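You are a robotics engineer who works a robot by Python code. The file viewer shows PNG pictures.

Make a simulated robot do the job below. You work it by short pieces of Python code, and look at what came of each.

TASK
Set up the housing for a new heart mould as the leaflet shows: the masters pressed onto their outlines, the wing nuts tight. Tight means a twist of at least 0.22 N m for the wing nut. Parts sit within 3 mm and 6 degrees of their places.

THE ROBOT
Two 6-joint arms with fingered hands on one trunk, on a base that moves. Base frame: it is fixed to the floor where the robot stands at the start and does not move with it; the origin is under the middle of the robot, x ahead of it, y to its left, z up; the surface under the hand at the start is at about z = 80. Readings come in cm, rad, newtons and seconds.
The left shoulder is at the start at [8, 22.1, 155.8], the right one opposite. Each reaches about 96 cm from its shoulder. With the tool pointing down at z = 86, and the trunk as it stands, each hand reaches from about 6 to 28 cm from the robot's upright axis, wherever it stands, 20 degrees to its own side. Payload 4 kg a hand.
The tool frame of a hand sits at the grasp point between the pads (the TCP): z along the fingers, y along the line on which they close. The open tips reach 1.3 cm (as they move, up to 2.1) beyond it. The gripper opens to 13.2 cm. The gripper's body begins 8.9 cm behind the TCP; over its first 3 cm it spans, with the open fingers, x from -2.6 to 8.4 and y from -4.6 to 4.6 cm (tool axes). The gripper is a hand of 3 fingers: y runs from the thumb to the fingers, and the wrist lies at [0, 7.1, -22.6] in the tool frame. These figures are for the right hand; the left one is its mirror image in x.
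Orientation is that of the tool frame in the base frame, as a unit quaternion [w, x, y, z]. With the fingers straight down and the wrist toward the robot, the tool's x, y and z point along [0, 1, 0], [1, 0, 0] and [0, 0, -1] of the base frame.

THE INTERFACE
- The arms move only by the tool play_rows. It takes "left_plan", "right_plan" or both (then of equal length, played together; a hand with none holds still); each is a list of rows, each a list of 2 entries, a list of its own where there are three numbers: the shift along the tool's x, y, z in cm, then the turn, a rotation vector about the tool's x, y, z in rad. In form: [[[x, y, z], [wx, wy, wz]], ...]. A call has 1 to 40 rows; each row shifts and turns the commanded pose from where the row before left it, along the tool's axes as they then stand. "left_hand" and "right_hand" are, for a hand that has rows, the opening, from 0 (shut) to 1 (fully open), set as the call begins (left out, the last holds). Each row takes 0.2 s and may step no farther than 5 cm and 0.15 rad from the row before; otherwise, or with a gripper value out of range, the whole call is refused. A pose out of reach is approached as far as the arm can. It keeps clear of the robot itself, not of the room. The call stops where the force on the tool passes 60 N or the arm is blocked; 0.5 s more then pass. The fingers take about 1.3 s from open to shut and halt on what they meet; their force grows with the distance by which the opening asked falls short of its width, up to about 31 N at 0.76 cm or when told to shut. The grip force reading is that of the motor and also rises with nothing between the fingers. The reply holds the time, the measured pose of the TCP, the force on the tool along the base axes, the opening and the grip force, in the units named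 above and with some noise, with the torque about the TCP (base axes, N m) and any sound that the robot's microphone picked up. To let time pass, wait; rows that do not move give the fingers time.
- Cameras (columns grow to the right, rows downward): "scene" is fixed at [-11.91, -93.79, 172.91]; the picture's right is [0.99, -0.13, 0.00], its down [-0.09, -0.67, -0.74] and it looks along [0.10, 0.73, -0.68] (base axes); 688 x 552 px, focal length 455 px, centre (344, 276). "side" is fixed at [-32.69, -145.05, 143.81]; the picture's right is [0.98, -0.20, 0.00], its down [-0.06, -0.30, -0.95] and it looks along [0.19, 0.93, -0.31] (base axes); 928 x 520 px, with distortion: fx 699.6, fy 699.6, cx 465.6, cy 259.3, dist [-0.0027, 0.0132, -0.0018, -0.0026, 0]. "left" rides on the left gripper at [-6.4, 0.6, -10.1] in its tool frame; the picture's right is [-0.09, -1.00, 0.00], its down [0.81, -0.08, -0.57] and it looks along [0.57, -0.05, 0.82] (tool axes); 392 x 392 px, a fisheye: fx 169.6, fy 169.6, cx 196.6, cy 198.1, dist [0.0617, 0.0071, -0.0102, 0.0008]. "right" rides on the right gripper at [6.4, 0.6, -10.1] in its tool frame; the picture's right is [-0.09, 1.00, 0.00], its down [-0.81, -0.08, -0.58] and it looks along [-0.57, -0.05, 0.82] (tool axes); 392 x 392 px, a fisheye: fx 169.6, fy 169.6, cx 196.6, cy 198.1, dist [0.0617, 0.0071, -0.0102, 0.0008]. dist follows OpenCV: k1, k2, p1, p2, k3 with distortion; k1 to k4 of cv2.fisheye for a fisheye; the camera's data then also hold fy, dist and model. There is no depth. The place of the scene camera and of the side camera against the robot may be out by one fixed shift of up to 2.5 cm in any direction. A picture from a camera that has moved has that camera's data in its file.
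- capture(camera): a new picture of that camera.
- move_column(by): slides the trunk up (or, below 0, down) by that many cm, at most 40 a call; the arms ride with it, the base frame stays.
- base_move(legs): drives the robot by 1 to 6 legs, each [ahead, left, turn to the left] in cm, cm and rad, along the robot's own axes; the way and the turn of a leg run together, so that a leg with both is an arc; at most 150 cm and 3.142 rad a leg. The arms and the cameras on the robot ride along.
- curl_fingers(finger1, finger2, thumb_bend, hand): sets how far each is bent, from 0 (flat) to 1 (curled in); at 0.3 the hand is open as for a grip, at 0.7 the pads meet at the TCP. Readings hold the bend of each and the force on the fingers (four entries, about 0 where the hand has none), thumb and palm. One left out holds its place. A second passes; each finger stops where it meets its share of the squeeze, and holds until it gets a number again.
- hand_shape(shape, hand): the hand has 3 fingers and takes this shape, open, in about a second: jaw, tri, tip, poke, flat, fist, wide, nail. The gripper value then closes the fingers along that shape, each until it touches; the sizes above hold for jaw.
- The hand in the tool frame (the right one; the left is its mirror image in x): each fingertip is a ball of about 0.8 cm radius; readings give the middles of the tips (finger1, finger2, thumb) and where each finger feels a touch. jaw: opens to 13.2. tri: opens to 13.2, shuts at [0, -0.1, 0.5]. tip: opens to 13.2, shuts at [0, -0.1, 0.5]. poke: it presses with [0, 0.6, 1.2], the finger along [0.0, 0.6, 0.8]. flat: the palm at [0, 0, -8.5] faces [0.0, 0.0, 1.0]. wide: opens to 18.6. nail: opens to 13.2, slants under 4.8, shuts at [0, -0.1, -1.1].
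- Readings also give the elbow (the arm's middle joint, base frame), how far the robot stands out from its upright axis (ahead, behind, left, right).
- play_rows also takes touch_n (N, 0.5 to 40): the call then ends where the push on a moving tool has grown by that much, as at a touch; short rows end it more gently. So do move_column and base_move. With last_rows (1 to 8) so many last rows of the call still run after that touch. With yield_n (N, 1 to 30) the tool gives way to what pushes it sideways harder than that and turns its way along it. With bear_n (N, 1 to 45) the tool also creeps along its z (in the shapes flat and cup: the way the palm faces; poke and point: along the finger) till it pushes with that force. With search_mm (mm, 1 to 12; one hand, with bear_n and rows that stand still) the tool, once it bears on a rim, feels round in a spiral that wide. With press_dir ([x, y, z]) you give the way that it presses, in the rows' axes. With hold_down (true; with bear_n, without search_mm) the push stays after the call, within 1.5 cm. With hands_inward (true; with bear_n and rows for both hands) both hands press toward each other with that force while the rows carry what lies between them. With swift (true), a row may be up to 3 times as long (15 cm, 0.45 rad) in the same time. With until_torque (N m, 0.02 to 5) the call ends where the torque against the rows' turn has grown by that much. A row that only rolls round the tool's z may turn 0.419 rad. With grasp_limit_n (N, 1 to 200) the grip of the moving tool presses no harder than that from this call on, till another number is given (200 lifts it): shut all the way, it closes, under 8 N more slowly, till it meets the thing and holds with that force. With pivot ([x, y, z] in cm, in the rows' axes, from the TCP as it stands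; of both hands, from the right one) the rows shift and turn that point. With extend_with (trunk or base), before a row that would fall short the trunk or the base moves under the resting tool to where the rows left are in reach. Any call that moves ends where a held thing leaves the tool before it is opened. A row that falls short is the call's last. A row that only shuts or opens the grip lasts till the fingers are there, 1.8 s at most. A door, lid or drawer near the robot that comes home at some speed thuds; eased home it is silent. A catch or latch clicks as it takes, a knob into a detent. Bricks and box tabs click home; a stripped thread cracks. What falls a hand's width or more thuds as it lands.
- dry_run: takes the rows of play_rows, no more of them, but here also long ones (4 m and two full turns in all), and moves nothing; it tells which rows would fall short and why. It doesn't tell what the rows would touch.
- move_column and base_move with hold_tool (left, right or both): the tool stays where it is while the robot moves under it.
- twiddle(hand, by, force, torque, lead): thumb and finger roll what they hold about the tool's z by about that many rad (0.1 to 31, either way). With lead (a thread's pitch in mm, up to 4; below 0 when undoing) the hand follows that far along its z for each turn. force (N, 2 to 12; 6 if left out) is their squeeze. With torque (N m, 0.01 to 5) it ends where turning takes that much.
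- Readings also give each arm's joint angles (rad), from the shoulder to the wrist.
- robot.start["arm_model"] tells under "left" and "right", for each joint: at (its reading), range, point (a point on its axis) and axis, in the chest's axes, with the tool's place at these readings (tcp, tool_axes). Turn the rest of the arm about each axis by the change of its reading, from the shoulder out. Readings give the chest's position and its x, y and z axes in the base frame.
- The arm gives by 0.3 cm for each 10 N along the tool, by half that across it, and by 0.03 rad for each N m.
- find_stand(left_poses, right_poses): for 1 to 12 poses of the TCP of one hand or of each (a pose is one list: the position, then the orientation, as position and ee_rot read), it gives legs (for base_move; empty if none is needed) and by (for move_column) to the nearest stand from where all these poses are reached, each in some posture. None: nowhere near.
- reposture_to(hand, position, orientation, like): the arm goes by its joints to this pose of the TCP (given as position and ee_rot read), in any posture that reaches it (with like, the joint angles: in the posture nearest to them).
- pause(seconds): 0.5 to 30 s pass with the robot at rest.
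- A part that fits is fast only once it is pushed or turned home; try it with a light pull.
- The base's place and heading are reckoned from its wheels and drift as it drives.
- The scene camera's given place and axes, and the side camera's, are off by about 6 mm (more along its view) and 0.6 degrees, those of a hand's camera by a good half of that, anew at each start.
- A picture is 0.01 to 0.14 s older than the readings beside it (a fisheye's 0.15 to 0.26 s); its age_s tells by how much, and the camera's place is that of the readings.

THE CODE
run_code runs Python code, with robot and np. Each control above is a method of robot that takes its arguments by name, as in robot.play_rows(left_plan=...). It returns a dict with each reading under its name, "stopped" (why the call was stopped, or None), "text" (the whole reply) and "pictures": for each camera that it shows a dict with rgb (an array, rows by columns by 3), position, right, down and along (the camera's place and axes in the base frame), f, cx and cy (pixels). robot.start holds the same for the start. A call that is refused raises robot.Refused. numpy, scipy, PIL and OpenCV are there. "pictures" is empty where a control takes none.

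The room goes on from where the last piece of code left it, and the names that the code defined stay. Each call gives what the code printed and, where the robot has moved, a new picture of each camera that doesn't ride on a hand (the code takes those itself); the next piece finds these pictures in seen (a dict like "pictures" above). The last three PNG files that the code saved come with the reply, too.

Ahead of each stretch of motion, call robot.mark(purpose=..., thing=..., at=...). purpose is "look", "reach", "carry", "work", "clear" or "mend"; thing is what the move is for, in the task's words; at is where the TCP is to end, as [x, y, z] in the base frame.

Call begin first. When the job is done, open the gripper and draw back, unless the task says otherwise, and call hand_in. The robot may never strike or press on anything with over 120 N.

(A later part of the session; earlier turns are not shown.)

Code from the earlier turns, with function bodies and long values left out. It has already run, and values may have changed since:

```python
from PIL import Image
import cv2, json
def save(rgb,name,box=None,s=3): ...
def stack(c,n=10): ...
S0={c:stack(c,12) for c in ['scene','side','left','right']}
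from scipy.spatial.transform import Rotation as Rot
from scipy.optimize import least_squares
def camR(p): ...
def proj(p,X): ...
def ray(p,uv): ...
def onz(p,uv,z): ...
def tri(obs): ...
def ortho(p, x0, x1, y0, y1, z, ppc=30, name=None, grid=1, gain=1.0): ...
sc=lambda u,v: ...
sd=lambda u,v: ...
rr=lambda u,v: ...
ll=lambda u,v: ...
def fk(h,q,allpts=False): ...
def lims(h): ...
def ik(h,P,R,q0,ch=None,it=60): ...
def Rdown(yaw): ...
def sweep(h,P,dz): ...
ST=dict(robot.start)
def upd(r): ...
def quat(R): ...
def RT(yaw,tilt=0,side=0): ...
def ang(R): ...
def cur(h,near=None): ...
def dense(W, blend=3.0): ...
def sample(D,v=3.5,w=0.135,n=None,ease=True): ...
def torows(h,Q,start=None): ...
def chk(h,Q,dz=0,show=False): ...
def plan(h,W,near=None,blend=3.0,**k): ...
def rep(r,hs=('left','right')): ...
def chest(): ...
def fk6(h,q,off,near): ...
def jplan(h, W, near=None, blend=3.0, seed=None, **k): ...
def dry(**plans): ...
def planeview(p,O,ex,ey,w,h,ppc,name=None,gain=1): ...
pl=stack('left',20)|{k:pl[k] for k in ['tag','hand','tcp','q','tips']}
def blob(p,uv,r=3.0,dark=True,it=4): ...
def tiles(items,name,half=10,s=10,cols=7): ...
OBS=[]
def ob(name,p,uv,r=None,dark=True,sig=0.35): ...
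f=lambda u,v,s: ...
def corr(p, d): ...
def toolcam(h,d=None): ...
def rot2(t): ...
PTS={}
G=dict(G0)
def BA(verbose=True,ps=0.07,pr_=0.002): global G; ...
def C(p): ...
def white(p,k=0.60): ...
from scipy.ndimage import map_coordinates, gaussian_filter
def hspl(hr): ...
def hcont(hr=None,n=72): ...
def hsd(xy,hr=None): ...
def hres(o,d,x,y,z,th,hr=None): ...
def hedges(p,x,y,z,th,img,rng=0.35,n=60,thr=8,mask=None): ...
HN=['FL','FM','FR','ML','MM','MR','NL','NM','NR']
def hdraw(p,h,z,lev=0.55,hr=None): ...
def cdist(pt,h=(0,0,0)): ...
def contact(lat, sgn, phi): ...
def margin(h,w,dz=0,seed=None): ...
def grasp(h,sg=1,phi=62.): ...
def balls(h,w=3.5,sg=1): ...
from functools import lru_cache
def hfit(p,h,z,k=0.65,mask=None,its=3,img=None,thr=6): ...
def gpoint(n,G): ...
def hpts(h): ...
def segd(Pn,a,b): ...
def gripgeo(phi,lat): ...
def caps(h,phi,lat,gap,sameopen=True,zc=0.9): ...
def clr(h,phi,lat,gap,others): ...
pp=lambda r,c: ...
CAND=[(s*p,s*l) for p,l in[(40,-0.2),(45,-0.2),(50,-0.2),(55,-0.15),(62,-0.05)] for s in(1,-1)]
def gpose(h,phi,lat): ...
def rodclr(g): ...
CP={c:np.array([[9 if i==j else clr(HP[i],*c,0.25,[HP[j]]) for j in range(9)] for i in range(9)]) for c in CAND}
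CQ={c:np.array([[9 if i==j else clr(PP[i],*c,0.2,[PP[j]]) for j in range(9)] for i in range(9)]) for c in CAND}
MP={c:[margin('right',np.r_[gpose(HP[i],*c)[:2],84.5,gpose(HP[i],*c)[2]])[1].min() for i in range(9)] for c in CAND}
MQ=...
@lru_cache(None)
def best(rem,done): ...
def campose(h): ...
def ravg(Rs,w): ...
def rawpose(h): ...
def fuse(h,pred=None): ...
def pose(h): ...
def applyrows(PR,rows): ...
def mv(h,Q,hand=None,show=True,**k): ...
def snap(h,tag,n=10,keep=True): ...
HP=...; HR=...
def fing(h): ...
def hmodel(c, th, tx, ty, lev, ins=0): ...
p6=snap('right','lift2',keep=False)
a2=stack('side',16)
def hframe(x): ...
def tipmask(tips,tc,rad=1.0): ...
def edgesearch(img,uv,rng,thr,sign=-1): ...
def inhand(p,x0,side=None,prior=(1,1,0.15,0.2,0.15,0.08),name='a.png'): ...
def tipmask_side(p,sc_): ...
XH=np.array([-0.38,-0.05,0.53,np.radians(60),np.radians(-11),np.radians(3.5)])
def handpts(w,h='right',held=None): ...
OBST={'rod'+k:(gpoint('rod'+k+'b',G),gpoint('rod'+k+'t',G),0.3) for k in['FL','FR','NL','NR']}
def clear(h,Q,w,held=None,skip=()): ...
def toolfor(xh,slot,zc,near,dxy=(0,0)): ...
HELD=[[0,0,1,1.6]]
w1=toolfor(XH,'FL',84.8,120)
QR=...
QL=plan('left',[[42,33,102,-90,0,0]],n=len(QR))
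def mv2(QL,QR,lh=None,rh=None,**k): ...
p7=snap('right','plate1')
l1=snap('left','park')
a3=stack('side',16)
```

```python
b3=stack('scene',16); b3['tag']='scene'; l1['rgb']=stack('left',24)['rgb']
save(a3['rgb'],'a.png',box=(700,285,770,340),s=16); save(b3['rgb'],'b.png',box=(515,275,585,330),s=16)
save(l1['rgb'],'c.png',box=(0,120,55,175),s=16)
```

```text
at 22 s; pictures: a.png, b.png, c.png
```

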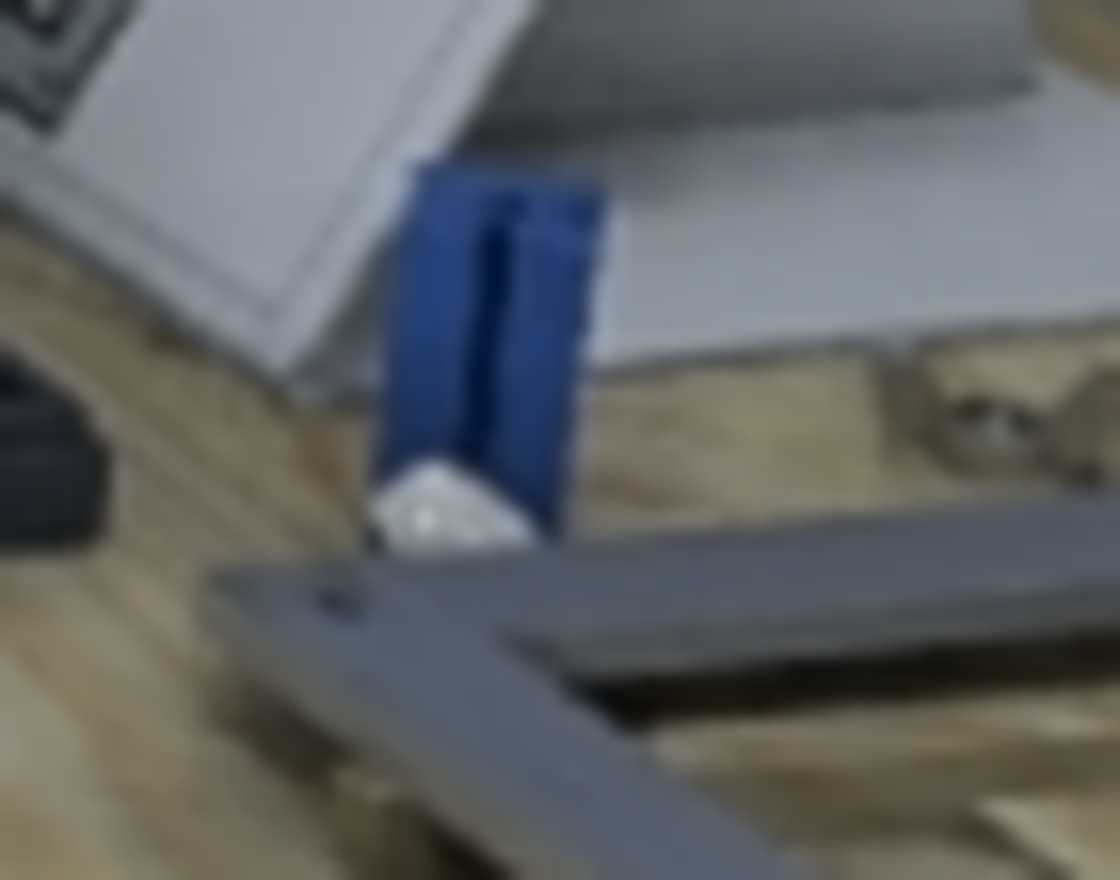

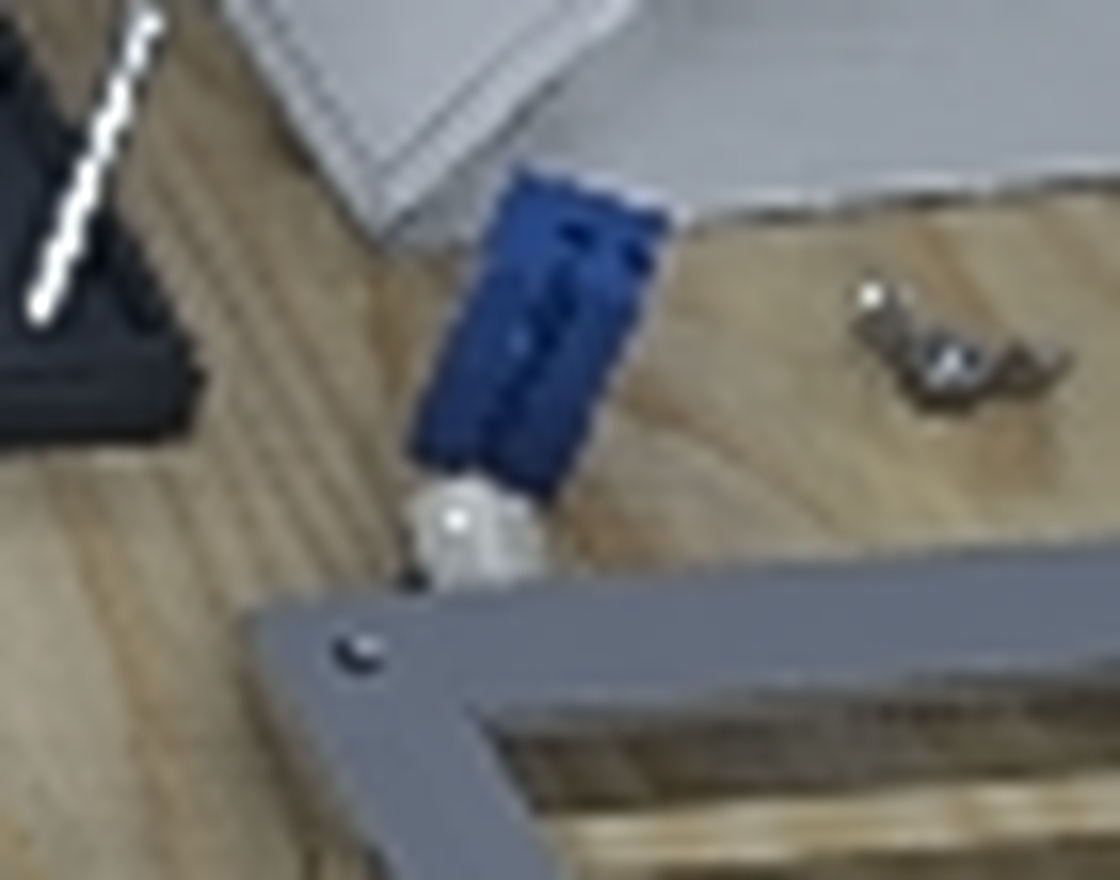

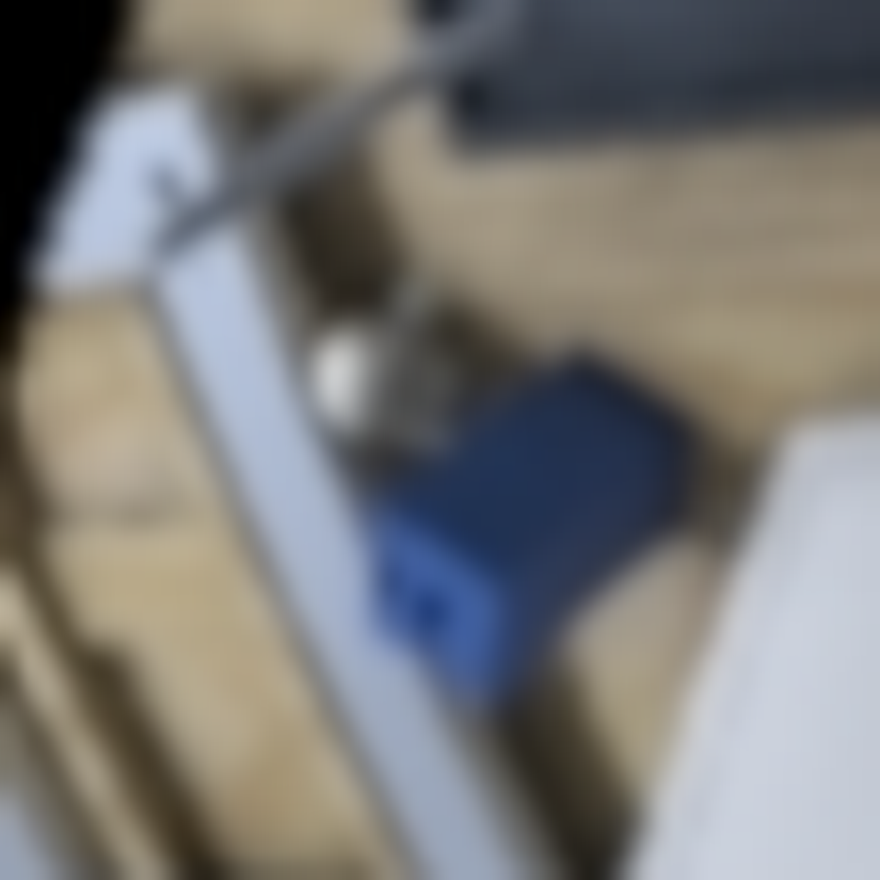

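```python
N0=len(OBS)
def auto(p,names,r=2.8,sig=0.3,dark=True):
    for n in names:
        X=gpoint(n,G) if gpoint(n,G) is not None else PTS[n]
        ob(n,p,proj(C(p),X),r,dark,sig)
auto(p7,['h_'+n for n in HN]); auto(p7,['f3','f4'],2,0.5); ob('scrR',p7,f(502,422,3),sig=0.8)
ob('rodFLb',p7,f(868,160,3),sig=1); ob('rodFRb',p7,f(697,440,3),sig=1); ob('rodNRb',p7,f(349,263,3),sig=1); ob('rodNRt',p7,f(312,251,3),sig=1);ob('rodFRt',p7,f(781,495,3),sig=1); ob('rodFLt',p7,f(984,149,3),sig=1)
auto(l1,['h_FL','h_FM','h_FR','h_ML','h_MM','h_MR','h_NL'],2.2,0.4); auto(l1,['pD','nutL'],2.2,0.35)
ob('nutL2',l1,f(406,51,3),2.2); ob('nutL3',l1,f(409,143,3),2.2); ob('scrL',l1,f(316,205,3),2.5,False,0.6); ob('scrL',pl,f(422,95,3.5),3,False,0.6); ob('nutL3',pl,f(573,8,3.5),sig=0.8)
ob('nutR',b3,[515+950/16-.5,275+357/16-.5],sig=0.7); ob('nutR',a3,[700+995/16-.5,285+420/16-.5],sig=0.7)
ob('nutL2',S0['scene'],sc(207,437)[1],sig=1); ob('nutL3',S0['scene'],sc(283,432)[1],sig=1);ob('nutL',S0['scene'],sc(438,320)[1],sig=1)
tiles([(p,uv,n+' '+p['tag'][:5]) for n,p,uv,s in OBS[N0:]],'a.png',half=8,s=10,cols=9)
BA()
print(tri([(C(a3),np.array([700+430/16-.5,285+518/16-.5])),(C(b3),np.array([515+457/16-.5,275+518/16-.5])),(C(l1),np.array([350/16-.5,120+380/16-.5]))]))
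```

```text
cost 37.39875349503758 n 383
left [ 0.3  -0.1   0.17] [-0.14  0.23  0.02] +- [0.1  0.1  0.11] [0.24 0.18 0.16]
right [0.03 0.32 0.46] [-0.19 -0.08  0.13] +- [0.05 0.06 0.09] [0.12 0.13 0.13]
scene [-1.51 -0.27  0.39] [-0.24 -0.2   0.03] +- [0.66 0.74 0.41] [0.27 0.28 0.21]
side [-1.46  0.45  0.33] [-0.39 -0.23  0.51] +- [0.78 0.84 0.55] [0.26 0.26 0.22]
{'px': '38.613+-0.069', 'py': '-0.724+-0.069', 'pz': '81.787+-0.108', 'pt': '-0.023+-0.003', 'pitx': '4.502+-0.019', 'pity': '4.503+-0.021', 'ox': '-0.027+-0.043', 'a': '8.200+-0.024', 'rz': '88.743+-0.122', 'fx': '56.000+-0.064', 'fy': '-26.702+-0.062', 'fz': '82.342+-0.106', 'ft': '-0.023+-0.003', 'postz': '85.343+-0.125', 'tx': '33.750+-0.046', 'ty': '-27.270+-0.046', 'tz': '82.201+-0.113', 'tt': '-0.015+-0.003', 'tp': '4.521+-0.023'}
nutL [48.18 25.7  80.74] [0.08 0.09 0.23]
nutL2 [30.82 16.33 81.05] [0.12 0.15 0.33]
nutL3 [35.77 16.52 80.76] [0.09 0.13 0.32]
nutR [ 62.57 -11.7   80.91] [0.09 0.09 0.21]
pA [ 54.22 -11.89  85.34] [0.08 0.07 0.12]
pB [ 71.54 -17.27  85.34] [0.11 0.09 0.13]
pC [ 70.43 -23.89  85.34] [0.11 0.1  0.13]
pD [47.84 17.06 85.34] [0.08 0.09 0.13]
scrL [38.8  10.67 80.54] [0.1  0.46 0.97]
scrR [ 38.3  -12.38  80.9 ] [0.08 0.09 0.16]
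start [-0.01 -0.    0.02] [-0.05 -0.    0.05]
hearts0 [ 0.01  0.03 -0.01] [ 0.02 -0.05  0.1 ]
start [ 0.02  0.01 -0.  ] [-0.01  0.02  0.03]
leaflet [0.02 0.01 0.04] [-0.04  0.03 -0.01]
pre1 [ 0.   -0.04  0.12] [-0.01  0.06 -0.12]
pre2 [-0.02  0.01  0.  ] [ 0.01 -0.01 -0.04]
plate1 [ 0.02  0.05 -0.06] [-0.01 -0.01  0.03]
park [-0.02  0.01 -0.02] [ 0.01 -0.02 -0.04]
big: []
(array([ 51.39, -15.42,  82.21]), [[0.9, -0.9], [0.6, -0.0], [0.4, -1.6]])
at 22 s; pictures: a.png
```

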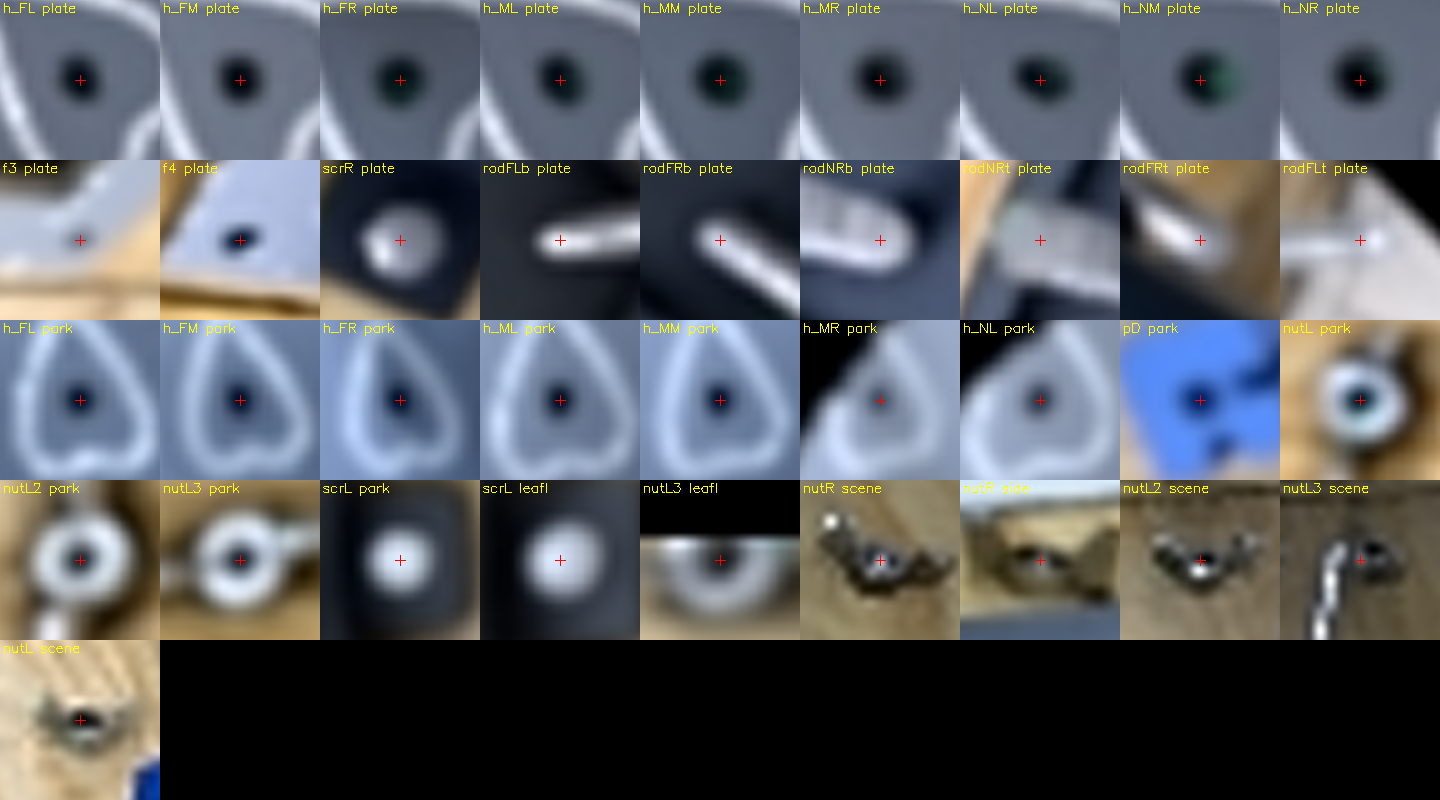

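```python
TZ=G['tz']; HP=np.array([np.r_[gpoint('t_'+n,G)[:2],h[2]] for n,h in zip(HN,HP)])
PP=np.array([np.r_[gpoint('h_'+n,G)[:2],np.pi+G['pt']] for n in HN])
OBST.update({'rod'+k:(gpoint('rod'+k+'b',G),gpoint('rod'+k+'t',G),0.3) for k in['FL','FR','NL','NR']})
@lru_cache(None)
def best(rem,done):
    if not rem: return (0 if 7 not in done else 0.3,())
    row=len(done)//3; out=(1e9,())
    for i in rem:
        rest=tuple(j for j in rem if j!=i)
        for c in CAND:
            a=min([CP[c][i,j] for j in rest]+[9])
            if a<0.05 or MP[c][i]<0.05: continue
            for s_ in range(3*row,3*row+3):
                if s_ in done or MQ[c][s_]<0.12: continue
                b=min([CQ[c][s_,j] for j in done]+[9])
                if b<0.2: continue
                nx=best(rest,tuple(sorted(done+(s_,))))
                cost=nx[0]+0.1/min(a,.7)**2+0.1/min(b,.7)**2+0.004/min(MP[c][i],.25)**2+0.004/min(MQ[c][s_],.3)**2+abs(abs(c[0])-50)*0.01
                if cost<out[0]: out=(cost,((HN[i],c,HN[s_],round(float(a),2),round(float(b),2),round(float(MP[c][i]),2),round(float(MQ[c][s_]),2)),)+nx[1])
    return out
b=best((0,2,3,4,5,6,7,8),()); print(b[0]); 
for x in b[1]: print(x)
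```

```text
6.2164209582380785
('FR', (-50, 0.2), 'FL', 1.92, 9.0, 0.32, 0.35)
('FL', (45, -0.2), 'FM', 1.36, 0.64, 0.29, 0.24)
('MM', (45, -0.2), 'FR', 0.72, 0.64, 0.14, 0.35)
('NM', (-62, 0.05), 'ML', 0.6, 1.22, 0.06, 0.35)
('ML', (45, -0.2), 'MM', 2.45, 0.64, 0.34, 0.15)
('NL', (45, -0.2), 'MR', 3.45, 0.64, 0.28, 0.18)
('MR', (-50, 0.2), 'NR', 2.18, 1.52, 0.18, 0.43)
('NR', (62, -0.05), 'NL', 9.0, 1.89, 0.54, 0.4)
at 22 s; pictures: none, as the robot has not moved
```

```python
SEQ=[x[:3] for x in b[1]]
GT=2.5
def gtool(n,c,z):
    g=gpose(HP[HN.index(n)],*c); R=RT(g[2],GT,0)
    return np.r_[np.r_[g[:2],z-0.5]-R@[0,0,0.5],g[2],GT,0]
n,c,slot=SEQ[0]; w=gtool(n,c,84.9); print(w)
Q=plan('right',[[38.5,-24,91,-30,16,0],np.r_[w[:2],87.5,w[3:]],w],near=30,blend=4); print(chk('right',Q),clear('right',Q,3.3)); dry(right=Q)
robot.mark(purpose='reach',thing='heart master',at=[w[0],w[1],83.1])
r=mv('right',Q,hand=3.3/13.2)
def checkheart(n,tag):
    p=snap('right',tag,keep=False); m=tipmask(p['tips'],toolcam('right'))
    h,ne,e,ed=hfit(p,HP[HN.index(n)],TZ,img=clipw(p,proj(C(p),np.r_[HP[HN.index(n),:2],TZ+.55])),mask=m)
    print('seen',n,h[:2],np.degrees(h[2]).round(1),'model',HP[HN.index(n),:2],np.degrees(HP[HN.index(n),2]).round(1),ne,round(e,3)); return p,h,ed
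def clipw(p,uv,k=0.4):
    w=white(p,k); u,v=int(uv[0]),int(uv[1]); return np.minimum(w,np.percentile(w[v-8:v+9,u-8:u+9],60)*1.05)
p,h,ed=checkheart(n,'pre3'); tiles([(p,proj(C(p),np.r_[h[:2],TZ+.55]),n,ed)],'a.png',half=60,s=6,cols=1)
```

```text
[ 38.39 -31.66  84.9  -84.59   2.5    0.  ]
n=18 bad=[] margins=[1.4  0.98 0.86 2.32 0.02 2.01] end=[ 0.46 -0.03  1.34  0.54 -1.68  0.97] {'lowz': 83.5}
every row is in reach
t=26.7 stopped=None
 right [ 38.42 -31.6   84.94 -84.6    2.51  -0.01] F=[ 0.5  0.4 -1.8] T=[ 0.    0.02 -0.01] w=3.28 gf=0.0
seen FR [ 38.25 -31.87] -32.7 model [ 38.2  -31.86] -34.6 60 0.049
at 27 s; pictures: scene, side, a.png
```

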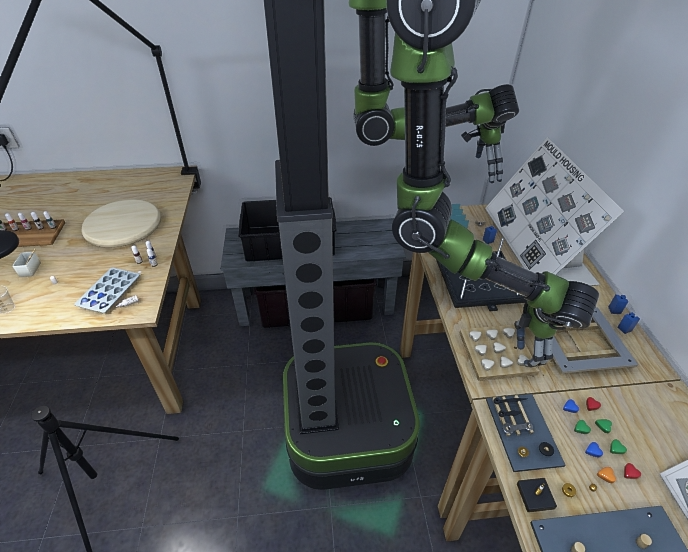

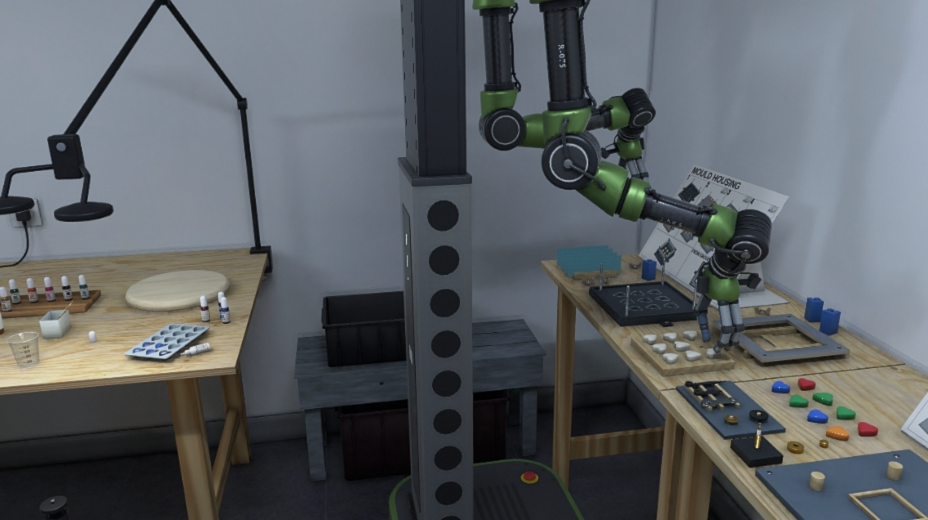

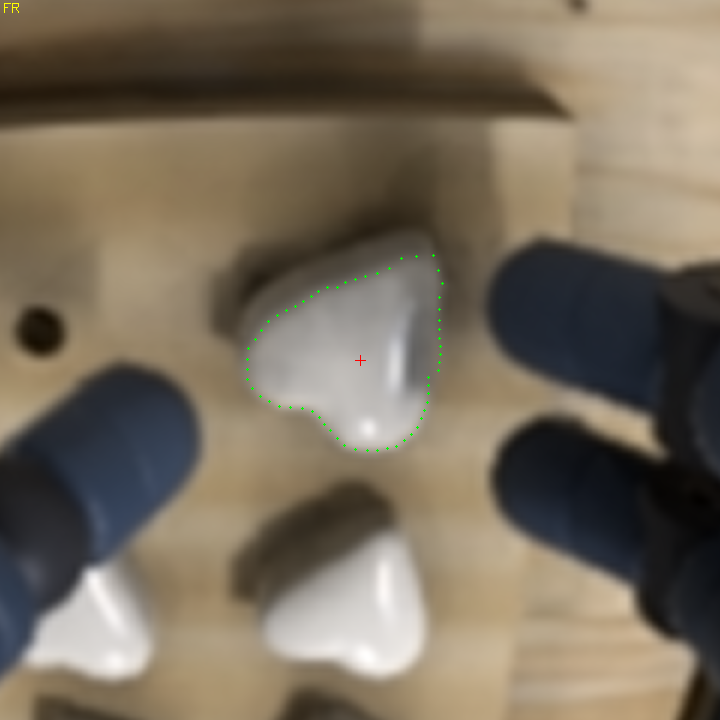

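```python
def fing(h):
    hs=[l for l in ST['text'].split('\n') if 'heard' in l]; tc_=[l for l in ST['text'].split('\n') if l.startswith(h+'_touch')]
    print(' ff',ST[h+'_finger forces'],'tips',ST[h+'_fingertips'],tc_,hs)
def down(h,dzs,**k):
    P_,R_=pose(h); return mv(h,[[(R_.T@[0,0,-d]).tolist(),[0,0,0]] for d in dzs],**k)
Q=np.array([gtool(n,c,z) for z in[84.4,83.9,83.55,83.35,83.2,83.1,83.0,82.9,82.8,82.7]])
r=mv('right',Q,touch_n=2.5); fing('right')
r=down('right',[0.08,0.04,0,0],hand=0,grasp_limit_n=9); fing('right')
p=snap('right','grip2',keep=False); save(p['rgb'],'r.png',box=(140,130,260,230),s=7)
```

```text
t=28.8 stopped=stopped in row 8 (right hand): the force on the tool changed by as much as was asked; the commanded pose now lies on the row's line, as far along as the tool got
 right [ 38.37 -31.51  83.14 -84.62   2.38  -0.08] F=[ 0.1 -0.4 -0.2] T=[ 0.03 -0.01 -0.04] w=3.33 gf=0.1
 ff [0.0, 0.0, 0.0, 0.0, 0.4, 0.0] tips [[1.27, 2.44, 0.51], [-1.22, 2.39, 0.5], [0.06, -2.64, 0.51]] [] []
t=30.3 stopped=None
 right [ 38.37 -31.52  83.1  -84.67   2.47  -0.07] F=[0.8 0.1 2. ] T=[-0.01 -0.02  0.01] w=2.12 gf=8.9
 ff [4.9, 4.3, 0.1, 0.0, 8.2, 0.0] tips [[1.2, 1.94, 0.48], [-1.25, 1.72, 0.49], [-0.01, -1.99, 0.41]] ['right_touch: [[1.02, 1.33, 0.73], [-0.91, 1.22, 0.69], [-0.21, -1.44, 0.7]]'] []
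at 30 s; pictures: scene, side, r.png
```

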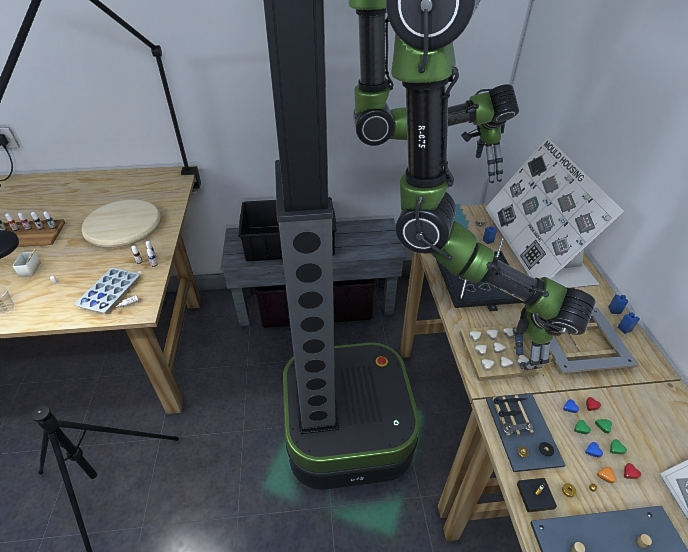

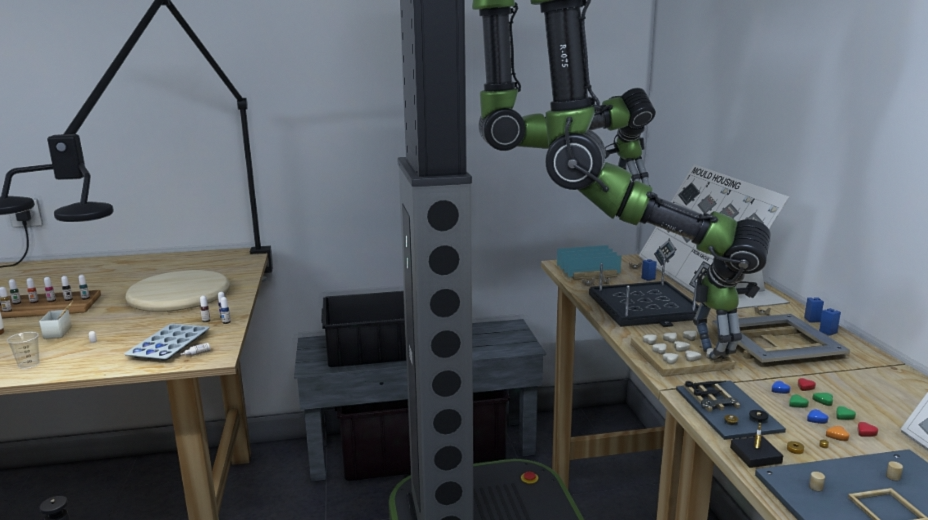

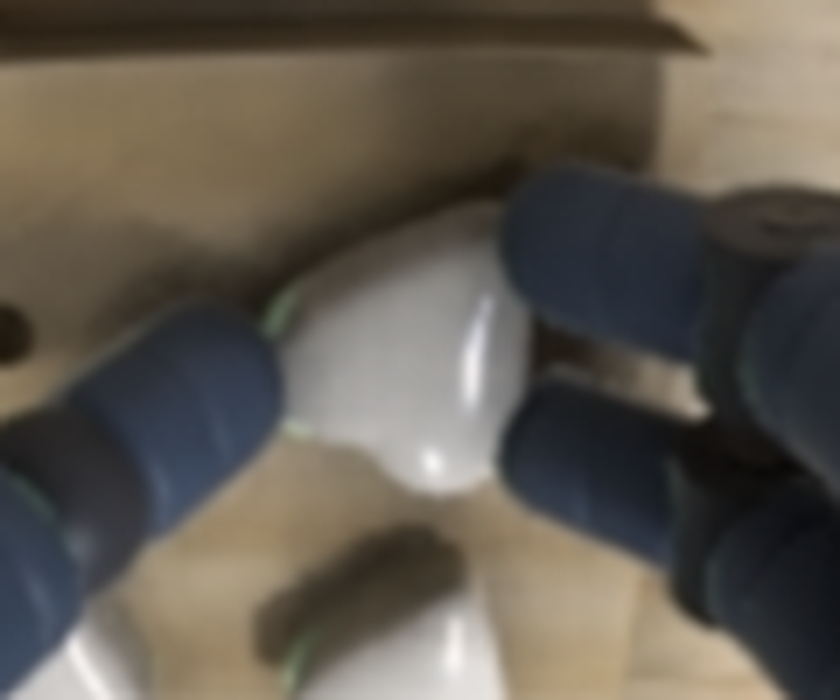

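```python
robot.mark(purpose='carry',thing='heart master',at=[43.2,3.6,83.1])
r=down('right',[-0.4,-0.6,-0.6]); fing('right')
p6=snap('right','lift2',keep=False); a2=stack('side',16); a2['tag']='side'
tiles([(p,[196,180],'in tray'),(p6,[196,180],'lifted')],'b.png',half=40,s=8,cols=2)
save(a2['rgb'],'a.png',box=(685,320,745,365),s=14)
```

```text
t=31.3 stopped=None
 right [ 38.34 -31.59  84.7  -84.69   2.47  -0.04] F=[-0.3  0.5 -0.5] T=[-0.03 -0.02 -0.02] w=2.12 gf=9.4
 ff [3.7, 4.1, 0.0, 0.0, 7.8, 0.1] tips [[1.2, 1.94, 0.48], [-1.25, 1.72, 0.49], [-0.01, -1.99, 0.41]] ['right_touch: [[0.98, 1.32, 0.73], [-0.89, 1.22, 0.7], [-0.18, -1.4, 0.64]]'] []
at 31 s; pictures: scene, side, b.png, a.png
```

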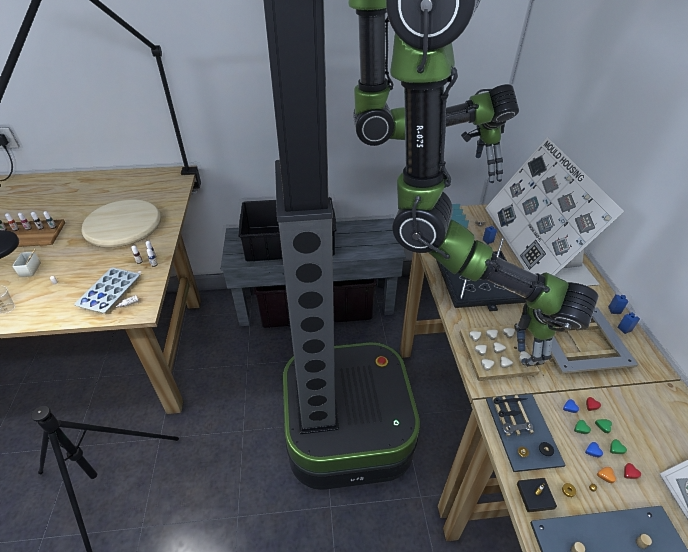

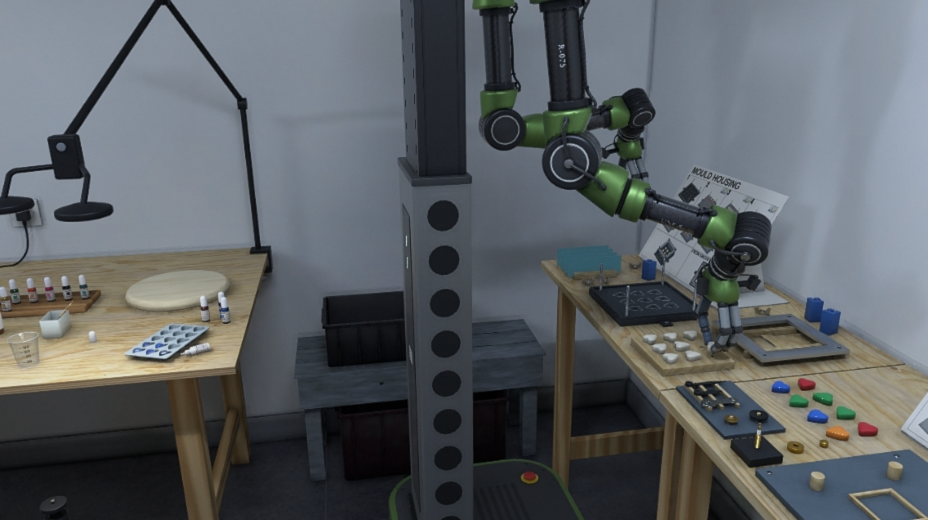

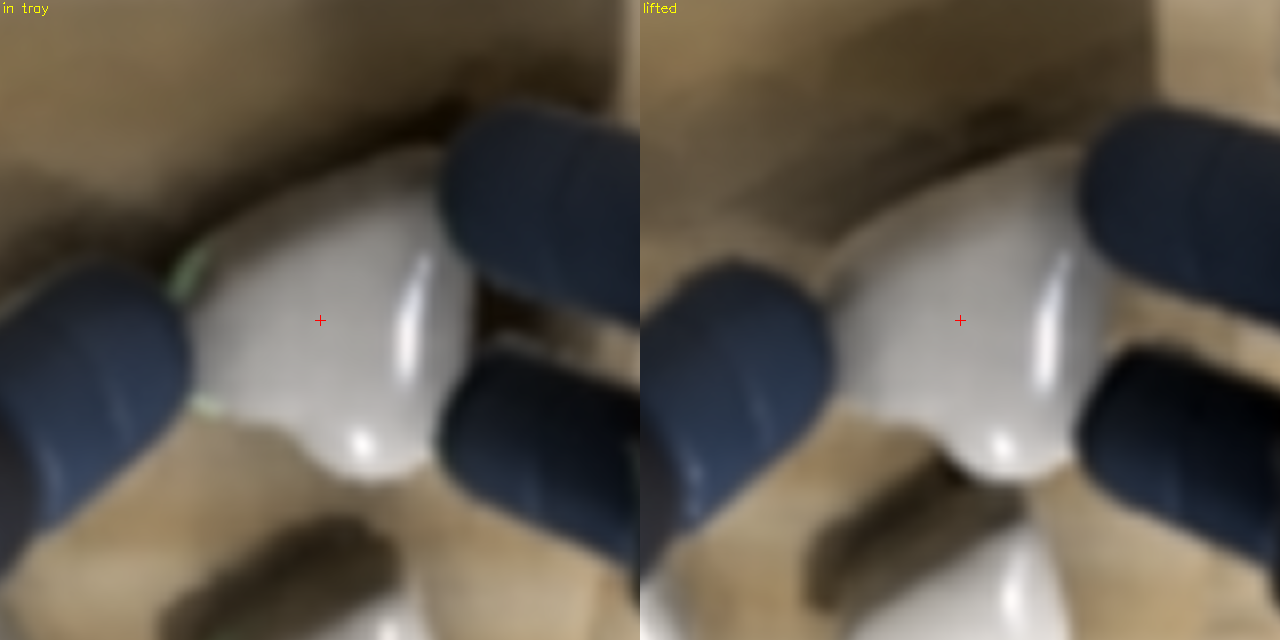

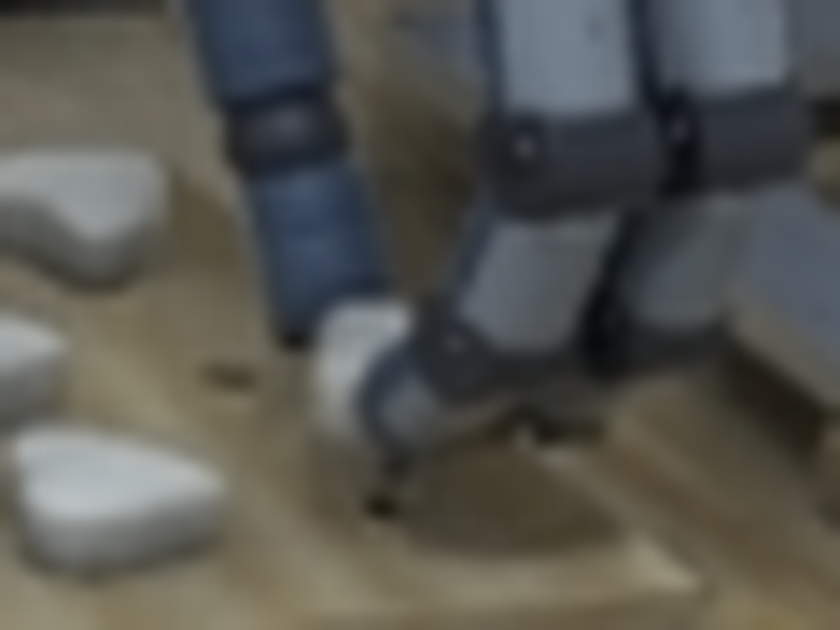

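```python
r=upd(robot.pause(seconds=2.0)); fuse('right',pose('right')); rep(r,['right']); fing('right')
p8=snap('right','lift3',keep=False)
def shiftof(pa,pb,box=(180,168,214,203)):
    A=np.asarray(pa['rgb'],np.float32).mean(2); B=np.asarray(pb['rgb'],np.float32).mean(2); M=np.eye(2,3,dtype=np.float32); M[:,2]=box[:2]
    cc,M=cv2.findTransformECC(A[box[1]:box[3],box[0]:box[2]],B,M,cv2.MOTION_TRANSLATION,(3,100,1e-5),None,1); return M[:,2]-box[:2],cc
print(shiftof(p6,p8),shiftof(p,p6))
tiles([(p6,[196,180],'lifted'),(p8,[196,180],'+2s')],'b.png',half=40,s=8,cols=2)
```

```text
t=33.3 stopped=None
 right [ 38.31 -31.62  84.71 -84.69   2.46  -0.08] F=[ 0.7 -1.  -0.4] T=[-0.03 -0.01 -0.02] w=2.12 gf=9.5
 ff [3.7, 4.0, 0.0, 0.1, 7.7, 0.1] tips [[1.2, 1.94, 0.48], [-1.25, 1.72, 0.49], [-0.01, -1.99, 0.41]] ['right_touch: [[1.04, 1.29, 0.84], [-0.86, 1.21, 0.68], [-0.27, -1.4, 0.66]]'] []
(array([-0.04, -0.19]), 0.9895239375085532) (array([-0.09, -0.67]), 0.9290189160752054)
at 33 s; pictures: scene, side, b.png
```

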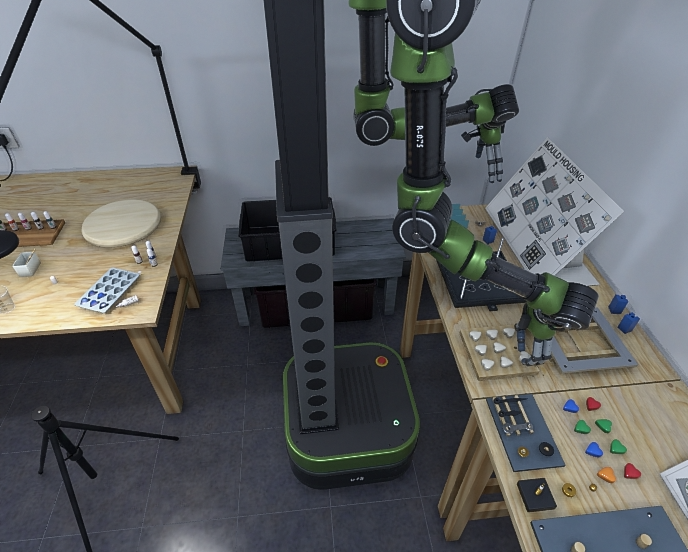

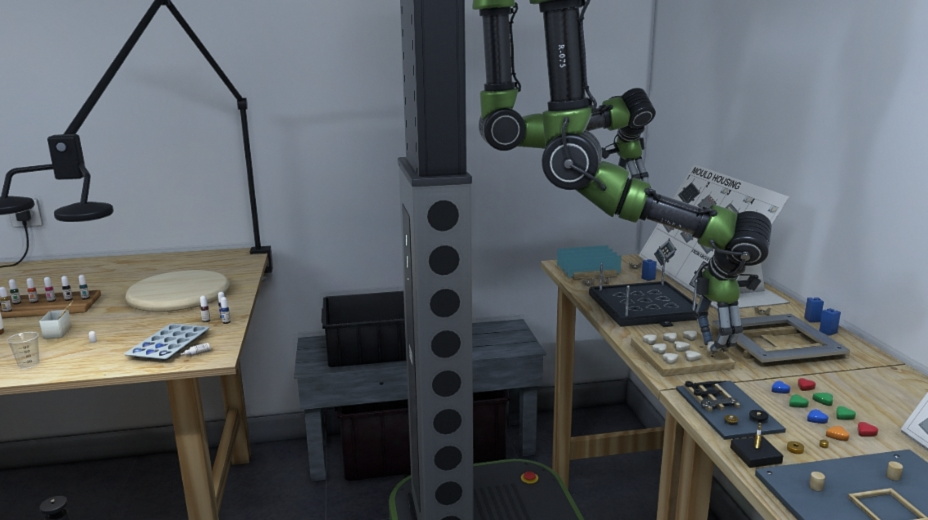

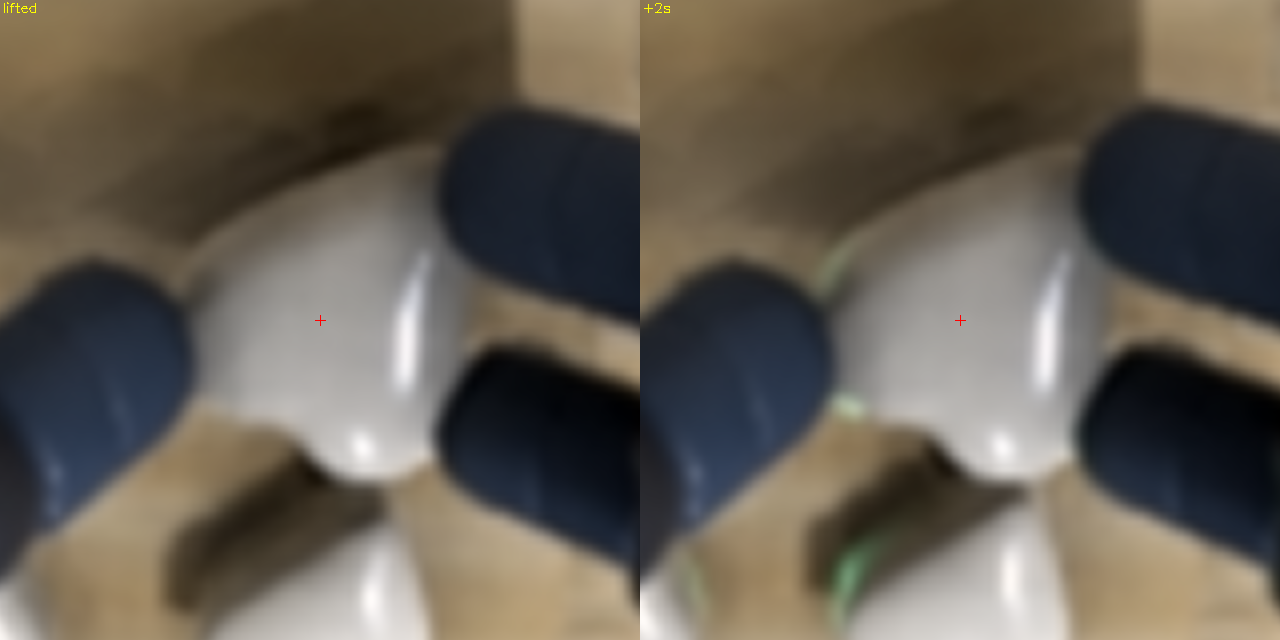

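```python
def held_from_grasp(h,PR):
    P_,R_=PR; c=R_.T@(np.r_[h[:2],TZ+0.55]-P_); M=R_.T@Rot.from_rotvec([0,0,h[2]]).as_matrix()
    s=least_squares(lambda y:(hframe(np.r_[c,y])[1]-M).ravel(),[np.arctan2(M[0,0],M[1,0]),0,0]); return np.r_[c,s.x]
XH=held_from_grasp(np.r_[38.22,-31.865,np.radians(-34)],p['tcp']); print(XH[:3],np.degrees(XH[3:]))
def settle(Q): return np.vstack([Q,Q[-1:]])
w1=toolfor(XH,'FL',84.6,120); print(w1)
Q=settle(plan('right',[[38.4,-30.5,88,-75,8,0],[38.5,-14,92,15,18,0],[41.5,0,90.5,100,6,0],np.r_[w1[:2],87.5,w1[3:]],w1],near=-80,blend=4))
print(chk('right',Q),clear('right',Q,2,HELD)); dry(right=Q)
r=mv('right',Q); fing('right')
p9=snap('right','plateFL'); save(p9['rgb'],'r.png',s=3)
```

```text
[-0.18  0.32  0.37] [50.67  2.47  0.07]
[ 43.25   3.3   84.95 128.02   2.47  -0.07]
n=31 bad=[] margins=[1.1  0.98 0.87 2.2  0.05 1.67] end=[-0.76  0.24  1.   -0.67 -1.37 -1.29] {'rodFL': 3.2, 'lowz': 82.1}
every row is in reach
t=39.5 stopped=stopped in row 29 (right hand): the held thing left the tool; the commanded pose is now the measured one
 right [ 42.18   1.7   89.15 113.75   4.42   0.05] F=[-0.6  0.5 -0.6] T=[ 0.   -0.01 -0.02] w=0.57 gf=0.0
 ff [0.0, 0.0, 0.0, 0.0, 0.0, 0.0] tips [[1.26, 1.09, 0.51], [-1.21, 1.0, 0.46], [-0.01, -1.25, 0.43]] [] []
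at 40 s; pictures: scene, side, r.png
```

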